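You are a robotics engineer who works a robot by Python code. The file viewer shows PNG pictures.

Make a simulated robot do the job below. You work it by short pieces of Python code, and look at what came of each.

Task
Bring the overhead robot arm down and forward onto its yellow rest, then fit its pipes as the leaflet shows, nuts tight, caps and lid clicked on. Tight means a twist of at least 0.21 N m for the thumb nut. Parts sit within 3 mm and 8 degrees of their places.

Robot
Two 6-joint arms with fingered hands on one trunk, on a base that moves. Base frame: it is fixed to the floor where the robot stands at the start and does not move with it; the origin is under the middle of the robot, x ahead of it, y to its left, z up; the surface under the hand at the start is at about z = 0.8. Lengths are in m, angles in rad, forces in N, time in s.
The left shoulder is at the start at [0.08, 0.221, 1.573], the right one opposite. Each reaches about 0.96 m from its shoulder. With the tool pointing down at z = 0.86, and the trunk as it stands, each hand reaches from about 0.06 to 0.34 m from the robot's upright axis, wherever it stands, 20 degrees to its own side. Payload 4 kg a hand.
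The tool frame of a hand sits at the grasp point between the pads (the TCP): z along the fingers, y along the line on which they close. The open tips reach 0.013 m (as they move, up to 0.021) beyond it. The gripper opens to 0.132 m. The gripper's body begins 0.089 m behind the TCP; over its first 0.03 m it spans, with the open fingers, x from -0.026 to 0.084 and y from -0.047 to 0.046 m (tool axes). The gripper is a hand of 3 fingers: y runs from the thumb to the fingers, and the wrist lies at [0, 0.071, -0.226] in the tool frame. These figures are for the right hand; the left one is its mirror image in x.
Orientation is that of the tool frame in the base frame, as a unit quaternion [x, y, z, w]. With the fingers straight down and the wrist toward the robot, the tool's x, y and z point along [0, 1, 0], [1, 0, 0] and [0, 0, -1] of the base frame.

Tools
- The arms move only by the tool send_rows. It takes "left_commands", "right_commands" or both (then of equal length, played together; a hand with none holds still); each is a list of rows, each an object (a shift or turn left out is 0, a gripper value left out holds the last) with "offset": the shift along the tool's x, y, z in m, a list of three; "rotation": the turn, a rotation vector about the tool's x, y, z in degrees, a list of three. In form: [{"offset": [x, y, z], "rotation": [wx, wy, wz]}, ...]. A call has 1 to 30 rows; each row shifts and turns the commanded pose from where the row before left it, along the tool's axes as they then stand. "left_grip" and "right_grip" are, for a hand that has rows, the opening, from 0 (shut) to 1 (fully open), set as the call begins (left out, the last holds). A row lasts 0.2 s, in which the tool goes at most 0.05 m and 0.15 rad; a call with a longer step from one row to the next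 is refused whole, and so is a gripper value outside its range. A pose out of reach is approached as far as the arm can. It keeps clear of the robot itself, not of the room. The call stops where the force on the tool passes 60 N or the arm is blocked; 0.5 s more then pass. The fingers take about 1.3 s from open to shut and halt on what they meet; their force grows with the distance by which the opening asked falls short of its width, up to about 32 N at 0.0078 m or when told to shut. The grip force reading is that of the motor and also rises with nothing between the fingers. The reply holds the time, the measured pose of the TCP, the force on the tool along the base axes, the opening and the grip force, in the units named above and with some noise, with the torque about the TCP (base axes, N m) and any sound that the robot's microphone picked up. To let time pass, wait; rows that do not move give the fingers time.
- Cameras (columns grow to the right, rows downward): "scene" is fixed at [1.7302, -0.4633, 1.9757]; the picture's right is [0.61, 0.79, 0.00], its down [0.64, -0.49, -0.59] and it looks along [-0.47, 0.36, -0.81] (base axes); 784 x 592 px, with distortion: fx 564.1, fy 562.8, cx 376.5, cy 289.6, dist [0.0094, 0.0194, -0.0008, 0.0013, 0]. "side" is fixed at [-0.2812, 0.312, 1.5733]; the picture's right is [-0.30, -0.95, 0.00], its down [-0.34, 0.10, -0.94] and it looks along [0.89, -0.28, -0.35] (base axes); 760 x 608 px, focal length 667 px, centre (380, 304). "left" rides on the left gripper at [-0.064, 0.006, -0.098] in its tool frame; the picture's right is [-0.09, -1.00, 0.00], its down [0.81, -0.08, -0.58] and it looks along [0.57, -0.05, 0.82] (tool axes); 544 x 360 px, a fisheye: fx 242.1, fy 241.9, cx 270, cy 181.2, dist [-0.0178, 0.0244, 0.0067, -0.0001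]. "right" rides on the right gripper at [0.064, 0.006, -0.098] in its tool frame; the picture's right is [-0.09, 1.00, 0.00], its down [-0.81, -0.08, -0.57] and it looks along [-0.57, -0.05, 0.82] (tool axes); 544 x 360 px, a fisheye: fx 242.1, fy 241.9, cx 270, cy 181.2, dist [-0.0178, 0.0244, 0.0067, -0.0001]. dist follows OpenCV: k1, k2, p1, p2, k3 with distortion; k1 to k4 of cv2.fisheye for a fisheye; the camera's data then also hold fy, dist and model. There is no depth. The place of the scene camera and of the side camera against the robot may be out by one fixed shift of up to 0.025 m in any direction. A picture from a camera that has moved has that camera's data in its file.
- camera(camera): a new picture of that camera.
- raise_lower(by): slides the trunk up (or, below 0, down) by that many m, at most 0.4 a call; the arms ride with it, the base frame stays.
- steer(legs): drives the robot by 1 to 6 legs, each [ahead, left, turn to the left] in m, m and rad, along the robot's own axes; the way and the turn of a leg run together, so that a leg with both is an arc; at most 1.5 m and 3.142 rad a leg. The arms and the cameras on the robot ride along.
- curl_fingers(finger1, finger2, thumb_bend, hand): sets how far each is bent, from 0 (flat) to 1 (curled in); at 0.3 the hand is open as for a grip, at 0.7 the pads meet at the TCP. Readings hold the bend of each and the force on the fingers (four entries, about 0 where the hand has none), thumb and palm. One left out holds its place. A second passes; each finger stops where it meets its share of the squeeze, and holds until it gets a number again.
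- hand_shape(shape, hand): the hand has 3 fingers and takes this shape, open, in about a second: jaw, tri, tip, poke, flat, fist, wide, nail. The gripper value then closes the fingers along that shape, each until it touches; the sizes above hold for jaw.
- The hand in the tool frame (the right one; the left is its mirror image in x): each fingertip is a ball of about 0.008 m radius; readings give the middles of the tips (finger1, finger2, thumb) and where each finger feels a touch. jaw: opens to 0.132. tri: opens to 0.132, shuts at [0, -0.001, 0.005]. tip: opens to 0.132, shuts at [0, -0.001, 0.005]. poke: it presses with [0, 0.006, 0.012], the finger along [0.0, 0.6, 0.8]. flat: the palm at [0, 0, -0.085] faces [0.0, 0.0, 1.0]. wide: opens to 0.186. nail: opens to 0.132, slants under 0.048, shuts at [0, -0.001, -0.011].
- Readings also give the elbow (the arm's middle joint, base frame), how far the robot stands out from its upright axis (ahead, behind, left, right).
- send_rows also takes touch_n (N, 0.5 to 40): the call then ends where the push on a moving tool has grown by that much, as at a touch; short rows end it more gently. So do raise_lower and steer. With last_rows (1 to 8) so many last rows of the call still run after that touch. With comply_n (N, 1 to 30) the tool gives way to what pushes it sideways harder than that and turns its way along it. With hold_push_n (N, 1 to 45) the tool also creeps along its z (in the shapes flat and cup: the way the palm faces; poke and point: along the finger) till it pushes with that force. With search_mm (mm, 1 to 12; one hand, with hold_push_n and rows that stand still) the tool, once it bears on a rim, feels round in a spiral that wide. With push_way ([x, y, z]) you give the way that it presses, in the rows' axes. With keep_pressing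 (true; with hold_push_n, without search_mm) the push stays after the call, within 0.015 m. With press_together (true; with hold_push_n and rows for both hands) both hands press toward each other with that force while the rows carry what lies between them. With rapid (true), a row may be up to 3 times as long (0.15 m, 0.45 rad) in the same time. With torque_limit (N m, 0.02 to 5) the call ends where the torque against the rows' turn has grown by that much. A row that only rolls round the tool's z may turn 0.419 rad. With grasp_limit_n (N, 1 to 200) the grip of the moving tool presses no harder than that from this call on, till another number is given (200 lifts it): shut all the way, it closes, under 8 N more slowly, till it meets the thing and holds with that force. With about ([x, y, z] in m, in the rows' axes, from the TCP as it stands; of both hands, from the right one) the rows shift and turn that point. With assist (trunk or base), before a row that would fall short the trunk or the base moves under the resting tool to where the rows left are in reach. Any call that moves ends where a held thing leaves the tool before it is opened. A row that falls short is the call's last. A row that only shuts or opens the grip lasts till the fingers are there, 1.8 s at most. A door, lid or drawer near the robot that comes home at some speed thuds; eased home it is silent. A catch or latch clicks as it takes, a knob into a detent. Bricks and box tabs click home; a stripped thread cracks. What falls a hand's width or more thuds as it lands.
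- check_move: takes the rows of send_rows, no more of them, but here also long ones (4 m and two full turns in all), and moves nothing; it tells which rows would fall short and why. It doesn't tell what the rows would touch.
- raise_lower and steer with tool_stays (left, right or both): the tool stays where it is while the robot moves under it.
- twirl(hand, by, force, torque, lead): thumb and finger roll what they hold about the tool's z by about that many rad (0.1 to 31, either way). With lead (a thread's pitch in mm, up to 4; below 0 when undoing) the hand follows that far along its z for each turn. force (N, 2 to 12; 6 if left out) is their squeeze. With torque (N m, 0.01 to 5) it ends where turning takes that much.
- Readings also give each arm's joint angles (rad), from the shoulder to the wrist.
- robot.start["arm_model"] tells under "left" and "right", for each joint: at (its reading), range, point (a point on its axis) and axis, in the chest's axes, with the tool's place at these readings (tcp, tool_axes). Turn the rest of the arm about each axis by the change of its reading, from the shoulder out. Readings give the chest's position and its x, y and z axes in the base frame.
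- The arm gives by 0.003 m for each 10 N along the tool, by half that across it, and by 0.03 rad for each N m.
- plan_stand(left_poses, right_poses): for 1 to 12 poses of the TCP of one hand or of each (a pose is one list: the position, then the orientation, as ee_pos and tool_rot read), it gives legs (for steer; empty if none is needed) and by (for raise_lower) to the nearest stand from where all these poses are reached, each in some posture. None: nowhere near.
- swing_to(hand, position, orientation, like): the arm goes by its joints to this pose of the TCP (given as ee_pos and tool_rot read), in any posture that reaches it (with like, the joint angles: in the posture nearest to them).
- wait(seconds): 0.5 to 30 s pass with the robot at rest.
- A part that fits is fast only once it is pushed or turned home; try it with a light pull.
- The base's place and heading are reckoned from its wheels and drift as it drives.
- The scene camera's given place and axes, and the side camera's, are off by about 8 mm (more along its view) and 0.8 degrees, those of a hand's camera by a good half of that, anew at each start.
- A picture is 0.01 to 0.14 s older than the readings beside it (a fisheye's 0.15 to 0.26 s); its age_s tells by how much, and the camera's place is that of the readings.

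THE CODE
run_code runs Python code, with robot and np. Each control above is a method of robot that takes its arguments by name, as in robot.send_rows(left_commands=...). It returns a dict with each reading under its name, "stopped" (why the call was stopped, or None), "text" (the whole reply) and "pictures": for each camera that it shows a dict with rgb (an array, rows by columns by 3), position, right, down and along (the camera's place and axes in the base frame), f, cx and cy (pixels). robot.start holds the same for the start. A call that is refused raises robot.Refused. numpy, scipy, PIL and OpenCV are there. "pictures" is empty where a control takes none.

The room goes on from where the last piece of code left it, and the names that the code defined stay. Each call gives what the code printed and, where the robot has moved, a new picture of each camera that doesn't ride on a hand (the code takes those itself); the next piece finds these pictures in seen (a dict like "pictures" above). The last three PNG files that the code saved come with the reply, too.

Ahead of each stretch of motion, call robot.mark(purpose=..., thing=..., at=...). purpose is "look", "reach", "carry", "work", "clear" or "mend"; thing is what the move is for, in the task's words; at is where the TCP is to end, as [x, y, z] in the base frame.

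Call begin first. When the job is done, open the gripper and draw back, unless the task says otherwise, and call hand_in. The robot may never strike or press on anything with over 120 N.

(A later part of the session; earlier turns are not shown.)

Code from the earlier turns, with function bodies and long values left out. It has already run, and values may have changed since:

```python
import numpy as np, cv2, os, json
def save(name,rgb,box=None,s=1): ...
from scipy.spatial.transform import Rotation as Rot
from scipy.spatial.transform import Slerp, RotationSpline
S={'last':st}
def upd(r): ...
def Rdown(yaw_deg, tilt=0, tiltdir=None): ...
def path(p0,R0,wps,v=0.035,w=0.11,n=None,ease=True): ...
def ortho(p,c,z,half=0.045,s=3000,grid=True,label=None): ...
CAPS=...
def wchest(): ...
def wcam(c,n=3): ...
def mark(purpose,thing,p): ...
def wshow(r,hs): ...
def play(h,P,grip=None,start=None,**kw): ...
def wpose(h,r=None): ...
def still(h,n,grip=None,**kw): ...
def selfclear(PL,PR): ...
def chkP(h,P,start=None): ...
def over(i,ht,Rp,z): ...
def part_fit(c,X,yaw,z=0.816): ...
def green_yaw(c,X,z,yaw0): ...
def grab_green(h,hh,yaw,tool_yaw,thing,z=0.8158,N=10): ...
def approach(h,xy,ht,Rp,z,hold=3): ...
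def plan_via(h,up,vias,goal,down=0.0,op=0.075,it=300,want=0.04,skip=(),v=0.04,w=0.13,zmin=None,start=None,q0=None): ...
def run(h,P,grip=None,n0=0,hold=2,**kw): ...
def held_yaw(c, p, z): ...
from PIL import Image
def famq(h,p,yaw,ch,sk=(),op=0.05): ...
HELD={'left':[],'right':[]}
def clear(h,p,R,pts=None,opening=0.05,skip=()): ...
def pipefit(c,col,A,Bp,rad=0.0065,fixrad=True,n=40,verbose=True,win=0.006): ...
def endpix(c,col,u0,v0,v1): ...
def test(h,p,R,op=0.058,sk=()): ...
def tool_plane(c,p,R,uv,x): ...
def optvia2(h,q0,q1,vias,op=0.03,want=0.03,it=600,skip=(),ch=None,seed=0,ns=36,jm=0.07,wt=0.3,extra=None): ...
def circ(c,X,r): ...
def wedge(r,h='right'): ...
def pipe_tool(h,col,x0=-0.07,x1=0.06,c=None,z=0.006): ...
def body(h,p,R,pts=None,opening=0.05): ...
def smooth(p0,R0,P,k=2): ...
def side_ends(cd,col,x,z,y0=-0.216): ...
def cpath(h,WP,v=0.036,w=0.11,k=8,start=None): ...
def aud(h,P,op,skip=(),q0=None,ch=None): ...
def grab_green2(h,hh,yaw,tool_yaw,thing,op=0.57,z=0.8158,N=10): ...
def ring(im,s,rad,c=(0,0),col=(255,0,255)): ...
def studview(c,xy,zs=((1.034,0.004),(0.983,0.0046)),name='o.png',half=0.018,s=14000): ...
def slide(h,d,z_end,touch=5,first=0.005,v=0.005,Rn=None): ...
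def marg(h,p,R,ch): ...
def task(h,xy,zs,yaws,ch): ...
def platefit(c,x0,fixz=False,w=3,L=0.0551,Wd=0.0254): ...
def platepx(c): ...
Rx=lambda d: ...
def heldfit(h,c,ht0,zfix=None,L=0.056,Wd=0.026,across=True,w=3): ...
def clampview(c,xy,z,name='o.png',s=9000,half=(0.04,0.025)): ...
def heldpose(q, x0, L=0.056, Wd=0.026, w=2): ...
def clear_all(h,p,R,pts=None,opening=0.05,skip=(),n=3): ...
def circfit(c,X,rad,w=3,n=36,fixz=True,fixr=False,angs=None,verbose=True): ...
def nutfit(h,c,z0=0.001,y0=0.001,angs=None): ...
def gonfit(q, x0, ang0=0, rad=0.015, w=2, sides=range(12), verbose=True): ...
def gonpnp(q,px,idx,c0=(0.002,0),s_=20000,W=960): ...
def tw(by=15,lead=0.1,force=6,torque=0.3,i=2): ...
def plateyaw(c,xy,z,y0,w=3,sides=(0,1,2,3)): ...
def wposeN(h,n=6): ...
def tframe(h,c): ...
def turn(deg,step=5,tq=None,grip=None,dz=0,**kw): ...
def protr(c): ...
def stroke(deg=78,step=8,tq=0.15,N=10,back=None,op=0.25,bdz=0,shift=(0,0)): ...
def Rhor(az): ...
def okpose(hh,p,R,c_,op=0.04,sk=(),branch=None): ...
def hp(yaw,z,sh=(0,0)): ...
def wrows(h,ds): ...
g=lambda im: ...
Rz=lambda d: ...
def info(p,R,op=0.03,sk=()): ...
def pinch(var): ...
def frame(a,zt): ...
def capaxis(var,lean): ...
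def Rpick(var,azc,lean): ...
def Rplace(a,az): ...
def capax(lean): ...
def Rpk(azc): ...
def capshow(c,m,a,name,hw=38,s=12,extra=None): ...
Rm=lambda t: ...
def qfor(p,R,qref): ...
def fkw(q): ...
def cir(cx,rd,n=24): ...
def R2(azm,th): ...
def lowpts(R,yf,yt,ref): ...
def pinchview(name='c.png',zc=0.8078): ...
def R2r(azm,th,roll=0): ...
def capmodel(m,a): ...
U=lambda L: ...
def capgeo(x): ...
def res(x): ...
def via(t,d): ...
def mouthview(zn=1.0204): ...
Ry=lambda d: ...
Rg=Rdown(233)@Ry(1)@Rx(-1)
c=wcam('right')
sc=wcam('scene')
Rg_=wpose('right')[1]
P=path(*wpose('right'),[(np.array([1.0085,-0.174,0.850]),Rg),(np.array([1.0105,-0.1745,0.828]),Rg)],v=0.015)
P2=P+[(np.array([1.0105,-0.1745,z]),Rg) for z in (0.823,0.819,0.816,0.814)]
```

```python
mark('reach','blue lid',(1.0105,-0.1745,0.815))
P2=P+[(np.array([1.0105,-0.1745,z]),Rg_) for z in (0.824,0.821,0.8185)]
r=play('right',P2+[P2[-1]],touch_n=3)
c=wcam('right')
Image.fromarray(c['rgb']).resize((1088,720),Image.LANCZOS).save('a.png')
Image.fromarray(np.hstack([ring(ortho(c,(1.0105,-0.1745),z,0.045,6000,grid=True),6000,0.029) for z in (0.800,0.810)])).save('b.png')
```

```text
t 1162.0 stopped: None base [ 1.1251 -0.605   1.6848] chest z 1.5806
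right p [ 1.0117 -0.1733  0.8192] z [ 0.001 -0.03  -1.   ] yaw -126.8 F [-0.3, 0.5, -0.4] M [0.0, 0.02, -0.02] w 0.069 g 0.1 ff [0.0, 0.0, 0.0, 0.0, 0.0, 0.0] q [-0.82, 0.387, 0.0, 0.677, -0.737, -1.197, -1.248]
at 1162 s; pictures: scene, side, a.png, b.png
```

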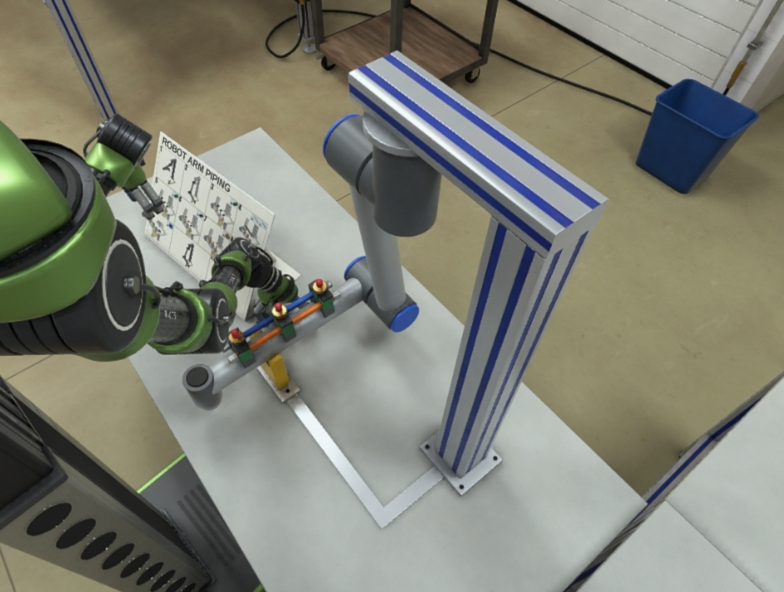

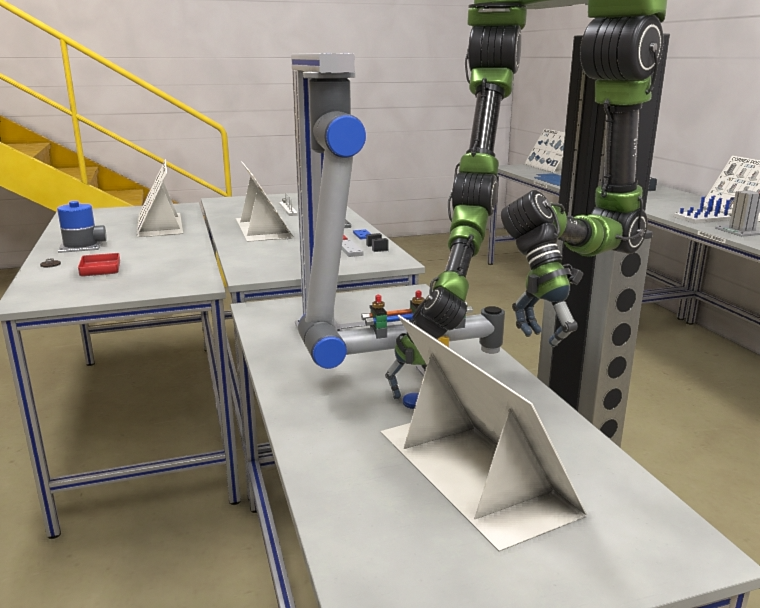

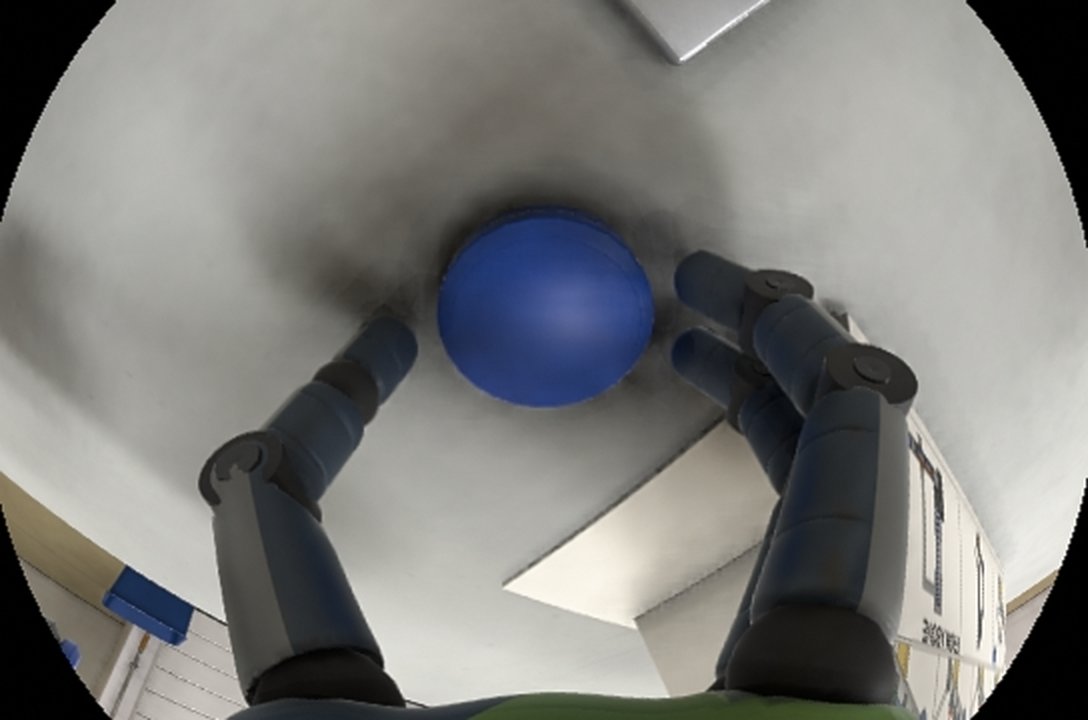

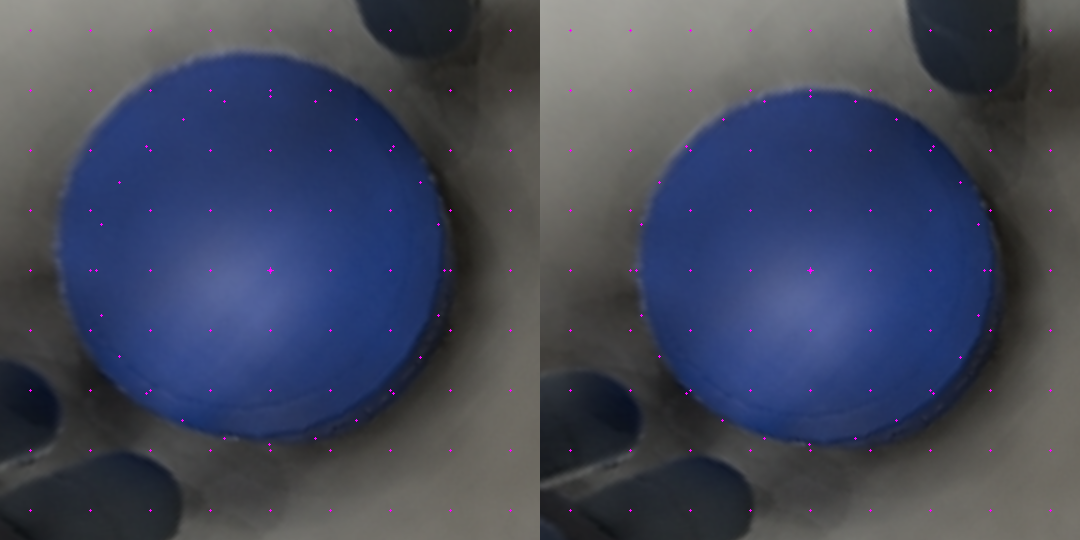

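```python
c=wcam('right',6)
im=c['rgb'].astype(float)
cr=im[90:215,205:345]
cr=(255*(cr/255)**0.55).clip(0,255).astype(np.uint8)
Image.fromarray(cr).resize((140*8,125*8),Image.BICUBIC).save('a.png')
# radial slice through the near wall
cp=c['position'];ctr=np.array([1.0115,-0.1735]);print(cp)
ims=[]
for z in (0.800,0.805,0.810):
    o=ortho(c,ctr,z,0.04,5000,grid=False);o=(255*(o/255.)**0.55).astype(np.uint8);ims.append(ring(o,5000,0.029))
Image.fromarray(np.hstack(ims)).save('b.png')
sd=wcam('side',6);Image.fromarray(sd['rgb'][375:420,385:445]).resize((960,720),Image.BICUBIC).save('c.png')
```

```text
[ 1.061  -0.2139  0.9244]
at 1162 s; pictures: a.png, b.png, c.png
```

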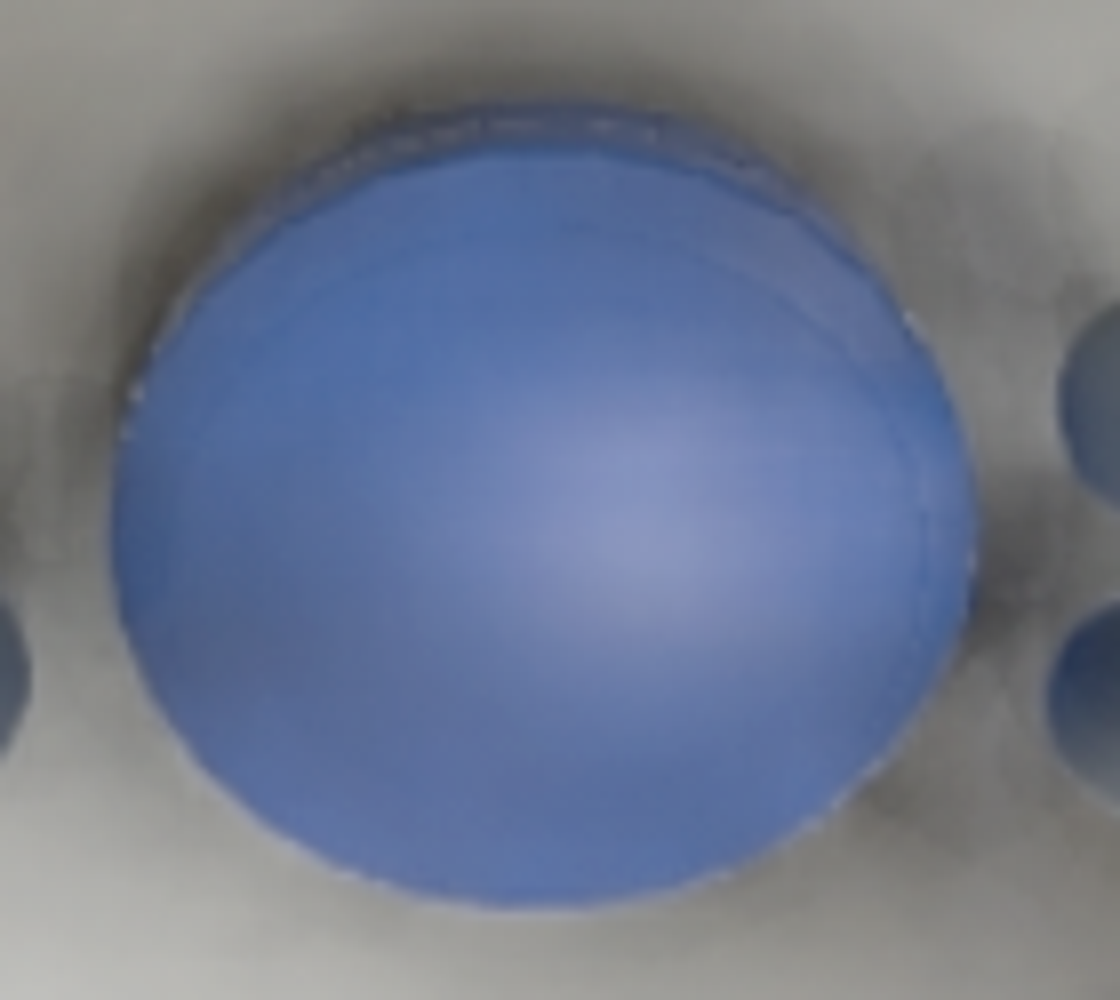

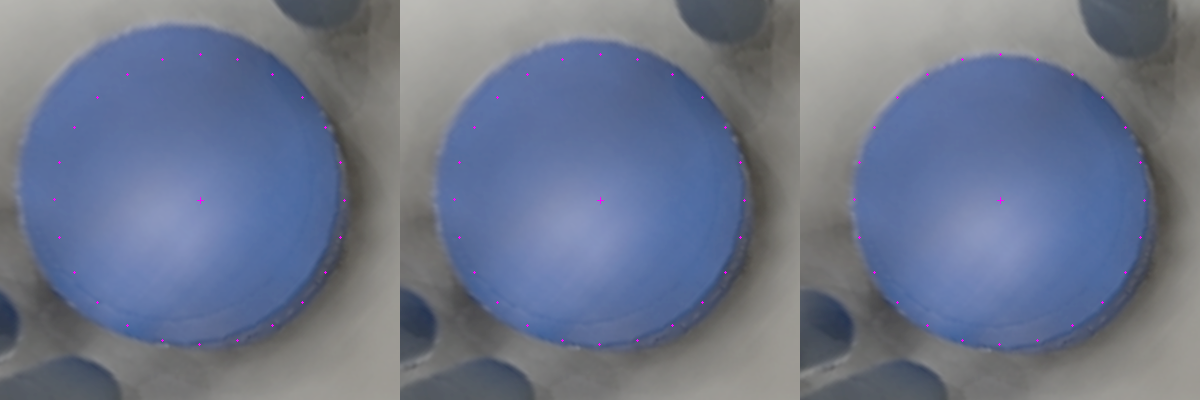

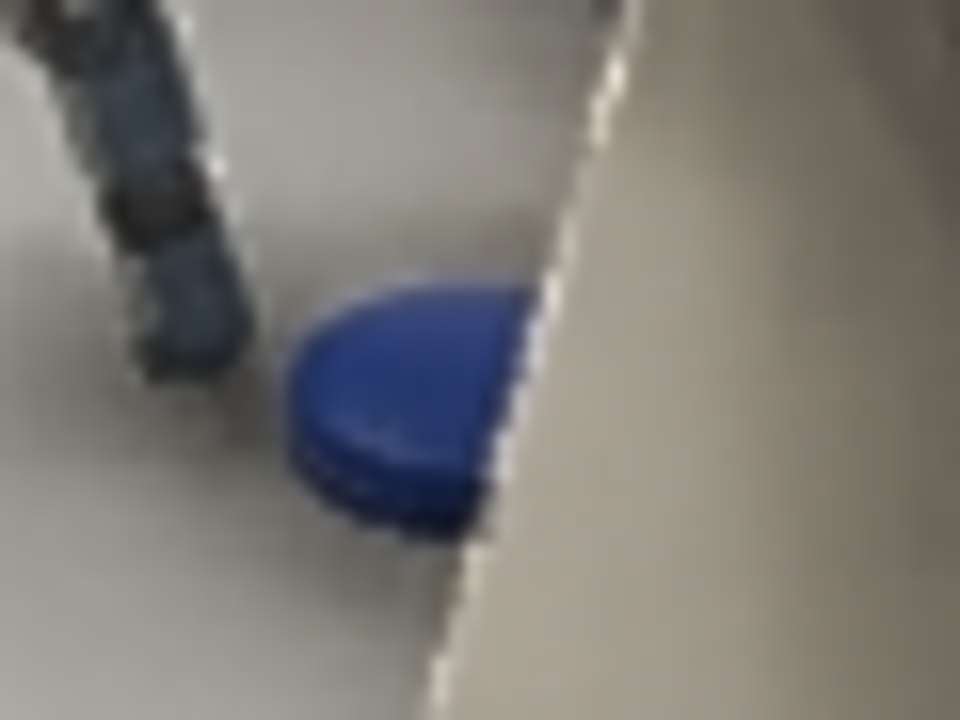

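```python
p,R=wpose('right');T=np.array(S['last']['right_fingertips']);W=p+T@R.T;print(W.round(4))
n=np.cross(W[0]-W[2],W[1]-W[2]);n/=np.linalg.norm(n);n*=np.sign(n[2]);print(n)
ax=np.cross(n,[0,0,1.]);Rl=Rot.from_rotvec(ax).as_matrix()@R
print(np.degrees(np.linalg.norm(ax)),(T@Rl.T).round(4),Rl[:,2])
```

```text
[[ 0.997  -0.214   0.8155]
 [ 0.9771 -0.1999  0.815 ]
 [ 1.0378 -0.1392  0.814 ]]
[-0.0061  0.0236  0.9997]
1.3963876786064933 [[-0.0148 -0.0406 -0.0046]
 [-0.0346 -0.0265 -0.0046]
 [ 0.0261  0.0342 -0.0046]] [-0.0048 -0.0067 -1.    ]
at 1162 s; pictures: none, as the robot has not moved
```

```python
sl=Slerp([0,1],Rot.from_matrix([R,Rl]))
P=[(np.array([1.0116,-0.1734,z]),sl(min(1,t)).as_matrix()) for z,t in zip((0.8178,0.8165,0.8153,0.8143,0.8133,0.8123,0.8113,0.8103),(0.5,1,1,1,1,1,1,1))]
r=play('right',P,touch_n=3)
print(r['right_fingertips'])
p,R=wpose('right');T=np.array(r['right_fingertips']);print((p+T@R.T).round(4))
for k in r:
    if 'touch' in k: print(k,r[k])
```

```text
t 1164.1 stopped: stopped in row 8 (right hand): the force on the tool changed by as much as was asked; the commanded pose now lies on the row's line, as far along as the tool got base [ 1.1251 -0.605   1.6848] chest z 1.5806
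right p [ 1.0104 -0.1733  0.8142] z [-0.001 -0.009 -1.   ] yaw -126.7 F [0.3, 1.0, 0.5] M [-0.04, 0.01, -0.02] w 0.0679 g 0.1 ff [0.0, 0.0, 0.1, 0.0, 0.0, 0.1] q [-0.827, 0.396, 0.0, 0.641, -0.764, -1.175, -1.204]
   stopped in row 8 (right hand) : the force on the tool changed by as much as was asked; the commanded pose now lies on the row's line, as far along as the tool got
[[0.0125, 0.0413, 0.0049], [-0.0118, 0.0419, 0.0049], [0.0003, -0.0433, 0.0044]]
[[ 0.9957 -0.2139  0.8096]
 [ 0.9759 -0.1998  0.8095]
 [ 1.0365 -0.1388  0.8094]]
at 1164 s; pictures: scene, side
```

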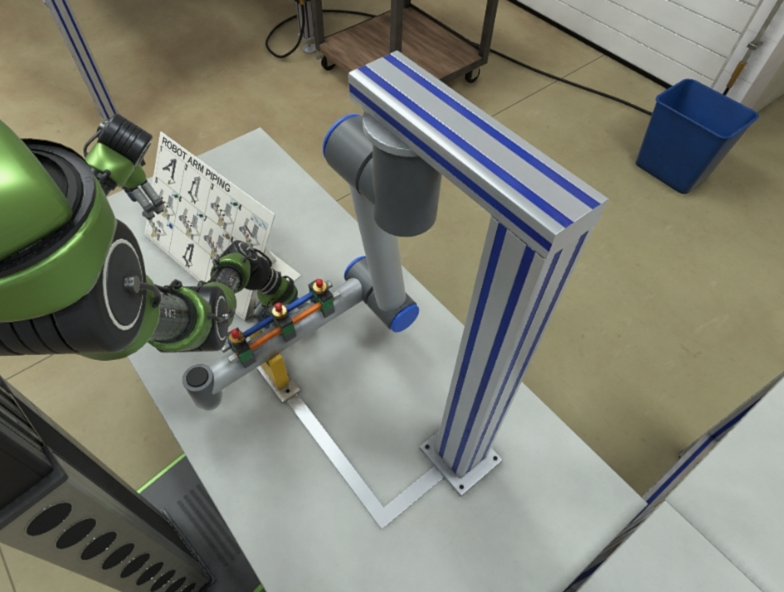

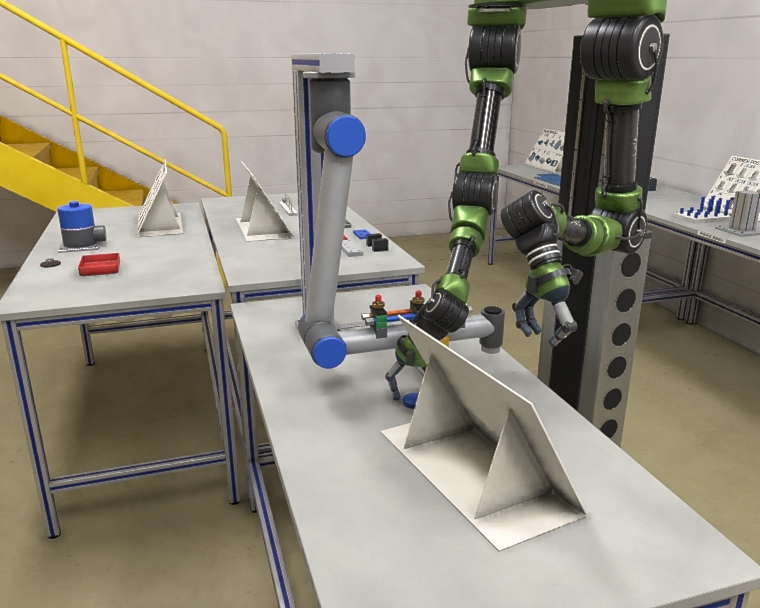

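```python
r=still('right',4,grip=0.0,grasp_limit_n=10,hold_push_n=3)
p,R=wpose('right');T=np.array(r['right_fingertips']);print((p+T@R.T).round(4))
print(r['text'][-1500:])
c=wcam('right')
Image.fromarray(c['rgb']).resize((1088,720),Image.LANCZOS).save('a.png')
```

```text
t 1166.2 stopped: None base [ 1.1251 -0.605   1.6848] chest z 1.5806
right p [ 1.0108 -0.1735  0.8131] z [-0.003 -0.008 -1.   ] yaw -126.7 F [0.6, 0.1, 3.4] M [-0.06, 0.0, -0.01] w 0.0513 g 9.9 ff [6.5, 5.3, 0.1, 0.0, 10.5, 0.0] q [-0.827, 0.398, 0.0, 0.635, -0.763, -1.171, -1.203]
   left_mean force : [-0.1, 0.09, 0.14]
   right_mean force : [0.71, -0.1, 3.29]
   right_touch : [[0.0097, 0.0295, 0.0068], [-0.0085, 0.0283, 0.0055], [-0.0007, -0.0274, 0.0041]]
  tips [[0.0124, 0.0337, 0.0054], [-0.0128, 0.0334, 0.0042], [-0.0003, -0.0339, 0.0039]]
[[ 1.0006 -0.208   0.808 ]
 [ 0.9806 -0.1927  0.8092]
 [ 1.0308 -0.1462  0.809 ]]
pos: [0.7142, -0.3198, 1.0617]
left_tool_rot: [0.638, 0.77, 0.001, 0.002]
left_contact_force: [0.2, 0.2, -0.3]
left_mean force: [-0.1, 0.09, 0.14]
left_moment: [-0.01, 0.02, 0.03]
left_width: 0.0411
left_grasp_force: 0.0
left_shape: nail
left_bend: [0.61, 0.62, 0.48]
left_finger forces: [0.1, 0.0, 0.0, 0.0, 0.1, 0.0]
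left_fingertips: [[-0.012, 0.0284, -0.0107], [0.0117, 0.0278, -0.0101], [0.0002, -0.0307, -0.0119]]
left_joint angles: [0.307, -0.288, 0.0, 2.199, -0.675, -1.679, -1.974]
left_elbow: [0.9243, -0.6127, 1.2065]
right_ee_pos: [1.0022, -0.1723, 0.8144]
right_tool_rot: [0.951, -0.309, 0.0, 0.004]
right_contact_force: [0.6, 0.1, 3.4]
right_mean force: [0.71, -0.1, 3.29]
right_moment: [-0.06, 0.0, -0.01]
right_width: 0.0513
right_grasp_force: 9.9
right_shape: tip
right_bend: [0.54, 0.55, 0.55]
right_finger forces: [6.5, 5.3, 0.1, 0.0, 10.5, 0.0]
right_fingertips: [[0.0124, 0.0337, 0.0054], [-0.0128, 0.0334, 0.0042], [-0.0003, -0.0339, 0.0039]]
right_touch: [[0.0097, 0.0295, 0.0068], [-0.0085, 0.0283, 0.0055], [-0.0007, -0.0274, 0.0041]]
right_joint angles: [-0.827, 0.398, 0.0, 0.635, -0.763, -1.171, -1.203]
right_elbow: [1.1871, -0.3913, 1.2497]
right joints allow a turn about the tool's z of: [0.349, -1.222]
trunk travel left (down, up): [-0.832, 0.008]
robot x, y, heading: [1.1223, -0.6025, 1.696]
stands out: [0.499, 0.29, 0.453, 0.321]
chest position: [1.123, -0.5988, 1.5806]
chest axes: [[-0.1241, 0.9923, -0.0014], [-0.9923, -0.1241, -0.001], [-0.0011, 0.0012, 1.0]]
at 1166 s; pictures: scene, side, a.png
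```

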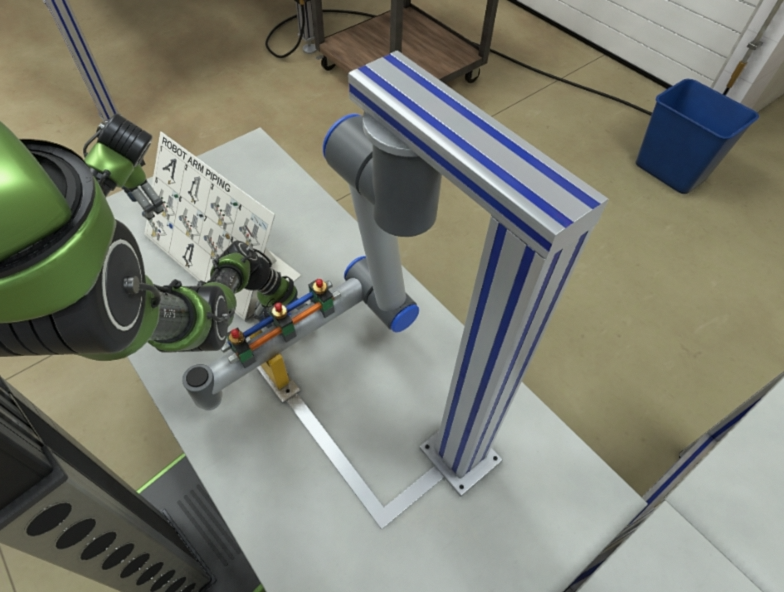

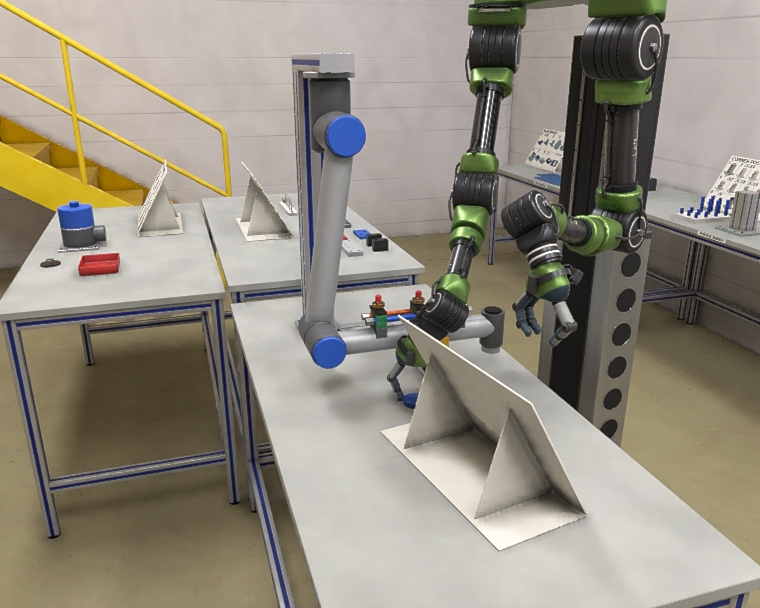

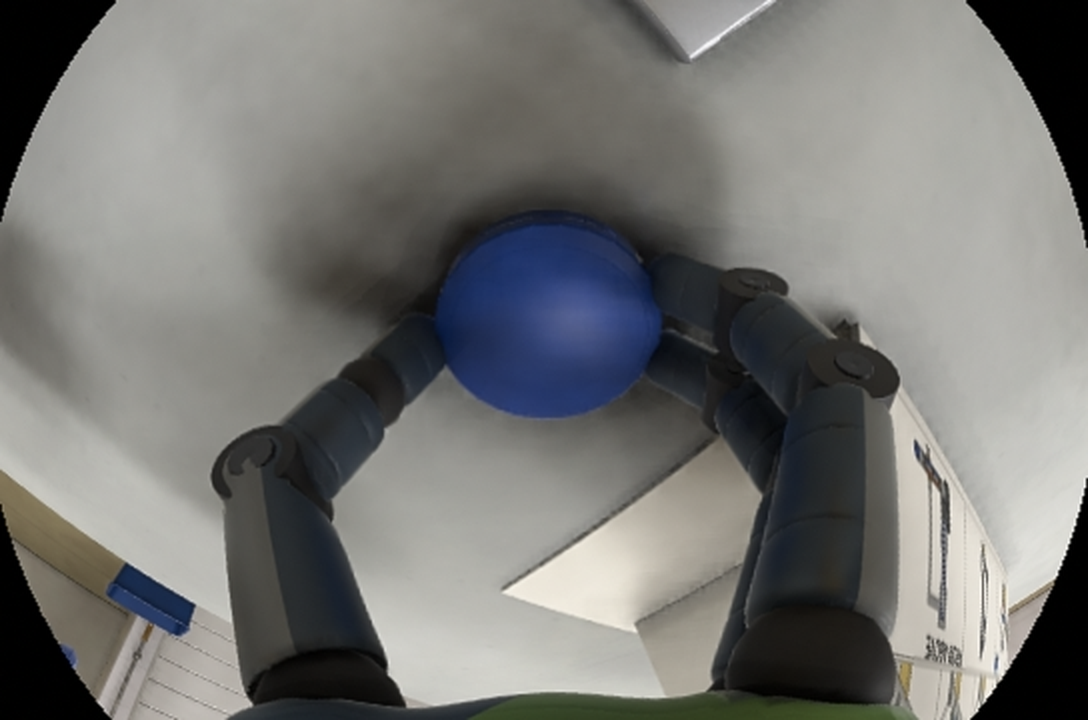

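```python
def tavg(n=8):
    A=[];Tt=[]
    for i in range(n):
        r_=robot.camera(camera='right')
        if 'right_touch' in r_ and all(t is not None and len(t)==3 for t in r_['right_touch']): A.append(r_['right_touch']);Tt.append(r_['right_fingertips'])
    if not A: print('no touch',[k for k in r_][:60]);return
    A=np.mean(A,0);Tt=np.mean(Tt,0);d=A-Tt
    print('tips',Tt.round(4).tolist());print('touch',A.round(4).tolist());print('wedge deg',np.degrees(np.arctan2(d[:,2],np.hypot(d[:,0],d[:,1]))).round(1))
tavg()
c0=wcam('right',4)
```

```text
no touch ['stopped', 'text', 'taken', 'pictures']
at 1166 s; pictures: none, as the robot has not moved
```

```python
mark('carry','blue lid',(1.115,-0.416,0.972))
rw=wrows('right',[(0,0,0.003),(-0.0005,0.0003,0.005),(-0.001,0.0005,0.006),(-0.0005,0.0002,0.003),(0,0,0),(0,0,0)])
r=upd(robot.send_rows(right_commands=rw));wshow(r,['right']);print(r['right_fingertips'])
c1=wcam('right',4)
def tv(c_,z=0.002,s=6000,half=0.045):
    q=tframe('right',c_);o=ortho(q,(0,0),z,half,s,grid=True);o=(255*(o/255.)**0.6).astype(np.uint8);return ring(o,s,0.029)
Image.fromarray(np.hstack([tv(c0),tv(c1)])).save('a.png')
```

```text
t 1167.4 stopped: None base [ 1.1251 -0.605   1.6848] chest z 1.5806
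right p [ 1.0097 -0.1739  0.8309] z [-0.002 -0.007 -1.   ] yaw -126.6 F [0.4, -0.1, -0.3] M [0.0, -0.01, -0.03] w 0.051 g 9.7 ff [5.3, 4.4, 0.1, 0.0, 9.7, 0.0] q [-0.831, 0.353, 0.0, 0.766, -0.742, -1.237, -1.264]
   left_mean force : [0.28, 0.01, 0.18]
   right_mean force : [0.06, -0.43, -0.42]
   right_touch : [[0.0103, 0.0292, 0.0048], [-0.0097, 0.0284, 0.0054], [-0.0013, -0.0271, 0.0046]]
[[0.0124, 0.0337, 0.0054], [-0.0128, 0.0334, 0.0042], [-0.0003, -0.0339, 0.0039]]
at 1167 s; pictures: scene, side, a.png
```

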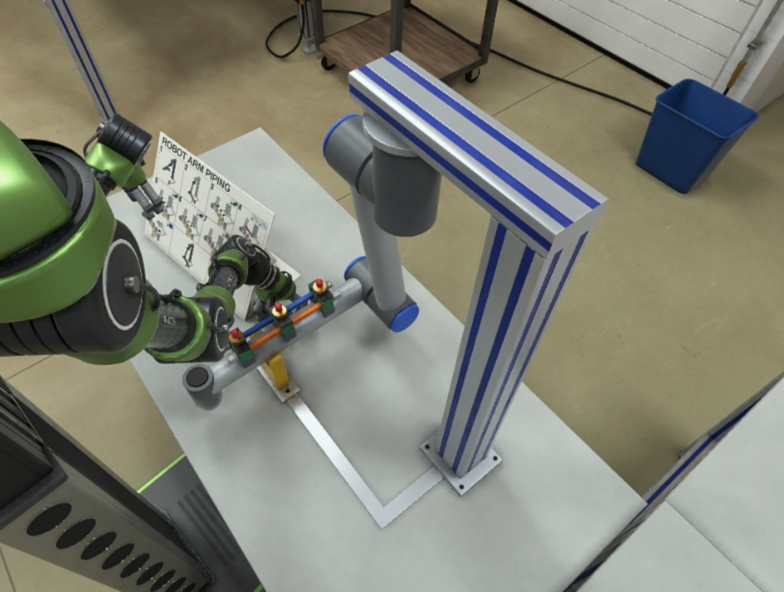

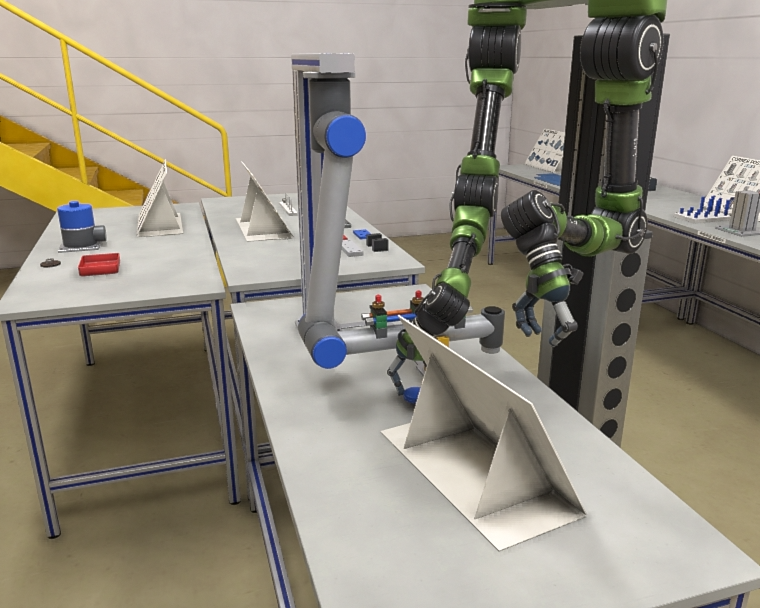

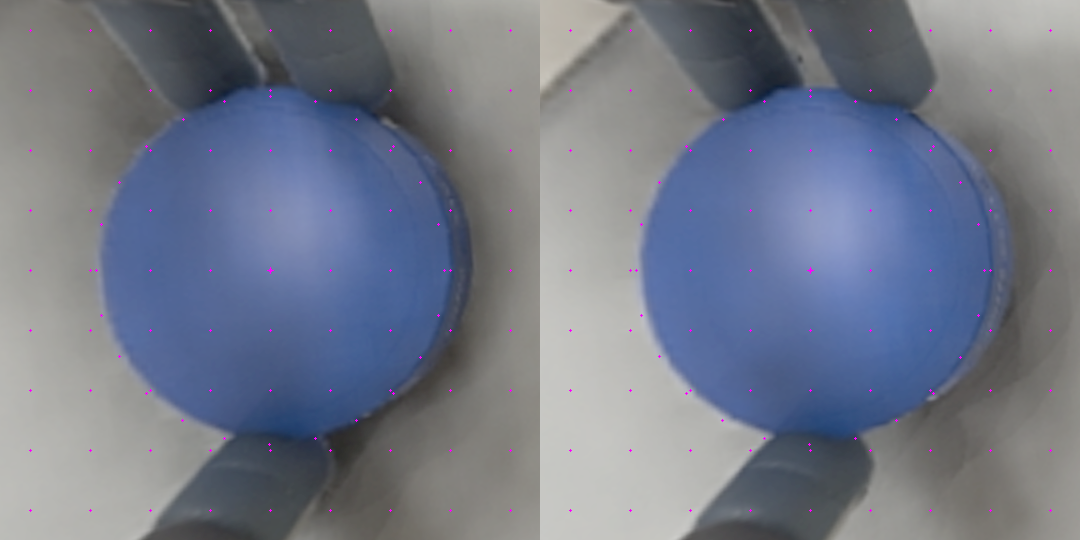

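```python
print(HELD)
ch=wchest()
for yaw in (235,245,255,265,275):
    print(yaw,info((1.115,-0.416,0.978),Rdown(yaw),0.052,('wr',)))
print({k:(np.round(v[0],3).tolist(),np.round(v[1],3).tolist(),v[2]) for k,v in CAPS.items()})
```

```text
{'left': [], 'right': []}
235 [([-1.35, -0.32, 0.0, 1.97, 2.49, 1.95, 1.91], np.float64(0.06), np.float64(0.208), (0.012, 'fing-fore')), ([-1.35, -0.32, 0.0, 1.97, -0.65, -1.95, -1.23], np.float64(0.06), np.float64(0.208), (0.012, 'fing-fore'))]
245 [([-1.37, -0.35, 0.0, 2.0, 2.46, 1.85, 1.79], np.float64(0.16), np.float64(0.217), (0.01, 'fing-fore')), ([-1.37, -0.35, 0.0, 2.0, -0.68, -1.85, -1.35], np.float64(0.16), np.float64(0.217), (0.01, 'fing-fore'))]
255 [([-1.38, -0.38, 0.0, 2.02, 2.45, 1.74, 1.67], np.float64(0.27), np.float64(0.226), (0.009, 'fing-fore')), ([-1.38, -0.38, 0.0, 2.02, -0.69, -1.74, -1.47], np.float64(0.27), np.float64(0.226), (0.009, 'fing-fore'))]
265 [([-1.39, -0.41, 0.0, 2.04, 2.44, 1.62, 1.55], np.float64(0.38), np.float64(0.235), (0.008, 'fing-fore')), ([-1.39, -0.41, 0.0, 2.04, -0.7, -1.62, -1.59], np.float64(0.38), np.float64(0.235), (0.008, 'fing-fore'))]
275 [([-1.38, -0.45, 0.0, 2.06, 2.46, 1.5, 1.42], np.float64(0.41), np.float64(0.244), (0.008, 'fing-fore')), ([-1.38, -0.45, 0.0, 2.06, -0.69, -1.5, -1.72], np.float64(0.49), np.float64(0.244), (0.008, 'fing-fore'))]
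{'upper': ([1.198, -0.057, 1.402], [1.198, 0.013, 0.929], 0.032), 'sh': ([1.185, -0.057, 1.402], [1.3, -0.057, 1.402], 0.052), 'base': ([1.295, -0.057, 1.38], [1.295, -0.057, 1.55], 0.062), 'beam': ([1.25, -0.057, 1.55], [1.55, -0.057, 1.55], 0.05), 'post': ([1.521, -0.057, 0.8], [1.521, -0.057, 1.55], 0.057), 'elbow': ([1.095, 0.013, 0.929], [1.22, 0.013, 0.929], 0.048), 'fore': ([1.115, 0.013, 0.929], [1.115, -0.417, 0.929], 0.029), 'wr': ([1.115, -0.417, 0.88], [1.115, -0.417, 0.945], 0.033), 's1': ([1.115, -0.117, 0.95], [1.115, -0.117, 1.031], 0.004), 's2': ([1.115, -0.217, 0.95], [1.115, -0.217, 1.031], 0.004), 's3': ([1.115, -0.317, 0.95], [1.115, -0.317, 1.031], 0.004), 'restL': ([1.08, -0.266, 0.8], [1.08, -0.266, 0.92], 0.016), 'restR': ([1.15, -0.266, 0.8], [1.15, -0.266, 0.92], 0.016), 'c1': ([1.095, -0.116, 0.97], [1.135, -0.116, 0.97], 0.016), 'c2': ([1.095, -0.216, 0.97], [1.135, -0.216, 0.97], 0.016), 'c3': ([1.095, -0.316, 0.97], [1.135, -0.316, 0.97], 0.016), 'orange': ([1.132, -0.353, 0.984], [1.132, -0.079, 0.984], 0.007), 'blue': ([1.098, -0.353, 0.984], [1.098, -0.079, 0.984], 0.007), 'u1': ([1.098, -0.116, 0.987], [1.132, -0.116, 0.987], 0.014), 'u2': ([1.098, -0.216, 0.987], [1.132, -0.216, 0.987], 0.014), 'u3': ([1.098, -0.316, 0.987], [1.132, -0.316, 0.987], 0.014), 'p1': ([1.098, -0.116, 0.995], [1.132, -0.116, 0.995], 0.014), 'p2': ([1.098, -0.216, 0.995], [1.132, -0.216, 0.995], 0.014), 'p3': ([1.098, -0.316, 0.995], [1.132, -0.316, 0.995], 0.014), 'n3': ([1.115, -0.317, 1.014], [1.115, -0.317, 1.015], 0.016), 'n2': ([1.115, -0.217, 1.014], [1.115, -0.217, 1.015], 0.016), 'n1': ([1.115, -0.117, 1.014], [1.115, -0.117, 1.015], 0.016), 'k1': ([1.115, -0.117, 1.028], [1.115, -0.117, 1.034], 0.008), 'k2': ([1.115, -0.217, 1.028], [1.115, -0.217,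 1.034], 0.008), 'k3': ([1.115, -0.317, 1.028], [1.115, -0.317, 1.034], 0.008)}
at 1167 s; pictures: none, as the robot has not moved
```

```python
HELD['right']=[((0.023*np.cos(a),0.023*np.sin(a),0.007),0.007) for a in np.linspace(0,2*np.pi,12,endpoint=False)]
p,R=wpose('right')
# orientation offset that keeps the lid level: relative to Rdown(yaw)
y0=np.degrees(np.arctan2(R[1,1],R[0,1]));dR=Rdown(y0).T@R;print(y0,np.degrees(Rot.from_matrix(dR).as_rotvec()))
RL=lambda y:Rdown(y)@dR
WP=[((1.008,-0.173,0.87),RL(233.5)),((1.008,-0.178,0.93),RL(235)),((1.008,-0.205,1.0),RL(241)),((1.035,-0.30,1.045),RL(250)),((1.068,-0.395,1.022),RL(255))]
P=cpath('right',WP,v=0.032)
aud('right',P,0.052,skip=('heldtable',));print(chkP('right',P));print(selfclear([wpose('left')],P))
for p_,R_ in P: print(p_.round(3),clear('right',p_,R_,None,0.052,('heldtable',)))
```

```text
-126.64561383954099 [-0.3622  0.1541 -0.0005]
right 14 clear [4, 3, 9, 26, 38, 45, 44, 49, 48, 36, 29, 28, 25, 24] (0.003, 'cam-c2') ikerr 0.0001 jm 0.18 col 0.169 dq 0.18 qend [-1.32 -0.24  0.    2.04 -0.71 -1.83 -1.63]
True
0.079
[ 1.009 -0.173  0.846] (0.004, 'cam-c2')
[ 1.008 -0.173  0.877] (0.003, 'cam-c2')
[ 1.008 -0.176  0.908] (0.009, 'cam-p2')
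[ 1.008 -0.18   0.938] (0.026, 'cam-n2')
[ 1.008 -0.189  0.968] (0.038, 'fing-p1')
[ 1.008 -0.203  0.995] (0.045, 'held-c2')
[ 1.012 -0.225  1.016] (0.044, 'held-p2')
[ 1.019 -0.251  1.031] (0.049, 'held-p2')
[ 1.028 -0.279  1.041] (0.048, 'held-p3')
[ 1.038 -0.308  1.044] (0.036, 'held-p3')
[ 1.047 -0.337  1.042] (0.029, 'held-n3')
[ 1.057 -0.365  1.035] (0.028, 'fing-p3')
[ 1.065 -0.386  1.026] (0.025, 'fing-k3')
[ 1.068 -0.395  1.022] (0.024, 'fing-k3')
at 1167 s; pictures: scene, side
```

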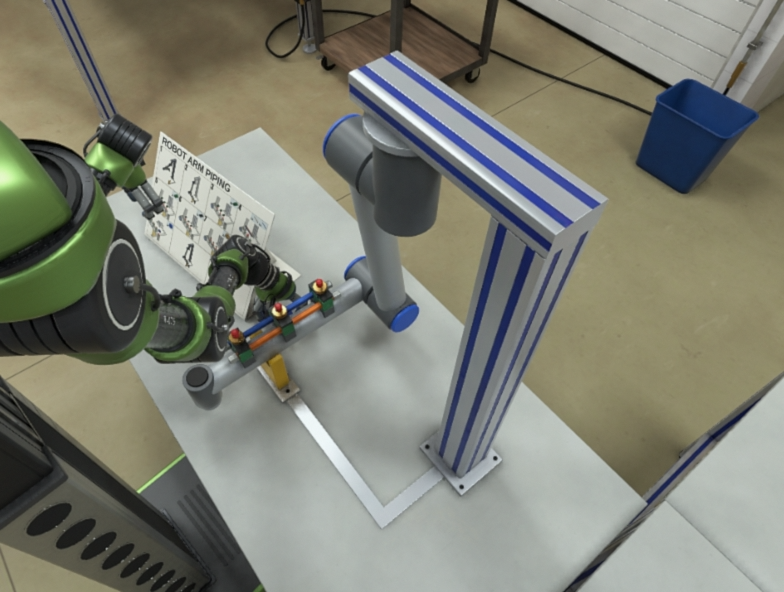

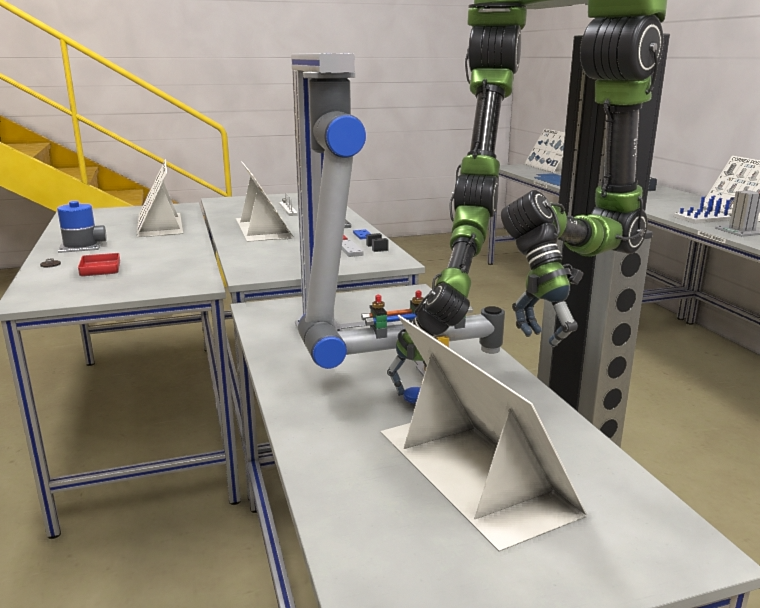

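```python
WP=[((1.0045,-0.173,0.855),RL(233.3)),((1.0035,-0.175,0.92),RL(234)),((1.006,-0.203,1.0),RL(241)),((1.033,-0.30,1.043),RL(250)),((1.068,-0.395,1.022),RL(255))]
P=cpath('right',WP,v=0.028,k=5)
aud('right',P,0.052,skip=('heldtable',))
cl=[clear('right',p_,R_,None,0.052,('heldtable',)) for p_,R_ in P];print(cl[:5])
if min(cl)[0]>=0.005:
    r=play('right',P+[P[-1]]*2)
    c=wcam('right',4)
    Image.fromarray(c['rgb']).resize((1088,720),Image.LANCZOS).save('a.png')
    Image.fromarray(np.hstack([tv(c),ring(ring((255*(ortho(c,(1.115,-0.416),0.966,0.045,6000)/255.)**0.6).astype(np.uint8),6000,0.029),6000,0.022)])).save('b.png')
```

```text
right 16 clear [7, 5, 11, 21, 34, 43, 48, 46, 49, 53, 41, 33, 29, 28, 25, 24] (0.005, 'cam-c2') ikerr 0.0 jm 0.18 col 0.169 dq 0.15 qend [-1.32 -0.24  0.    2.04 -0.71 -1.83 -1.63]
[(0.007, 'cam-c2'), (0.005, 'cam-c2'), (0.011, 'cam-p2'), (0.021, 'cam-p2'), (0.034, 'fing-c1')]
t 1171.8 stopped: None base [ 1.1251 -0.605   1.6848] chest z 1.5797
right p [ 1.0671 -0.393   1.0193] z [ 0.005 -0.003 -1.   ] yaw -105.5 F [1.2, 0.1, 0.1] M [-0.02, 0.01, 0.02] w 0.0507 g 10.0 ff [5.2, 4.5, 0.0, 0.0, 9.5, 0.0] q [-1.333, -0.232, 0.0, 2.032, -0.717, -1.843, -1.611]
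   left_mean force : [0.13, 0.15, -0.04]
   right_mean force : [0.1, 0.11, -0.11]
   right_touch : [[0.0103, 0.0293, 0.0051], [-0.0086, 0.0278, 0.0054], [-0.001, -0.0272, 0.0045]]
at 1172 s; pictures: scene, side, a.png, b.png
```

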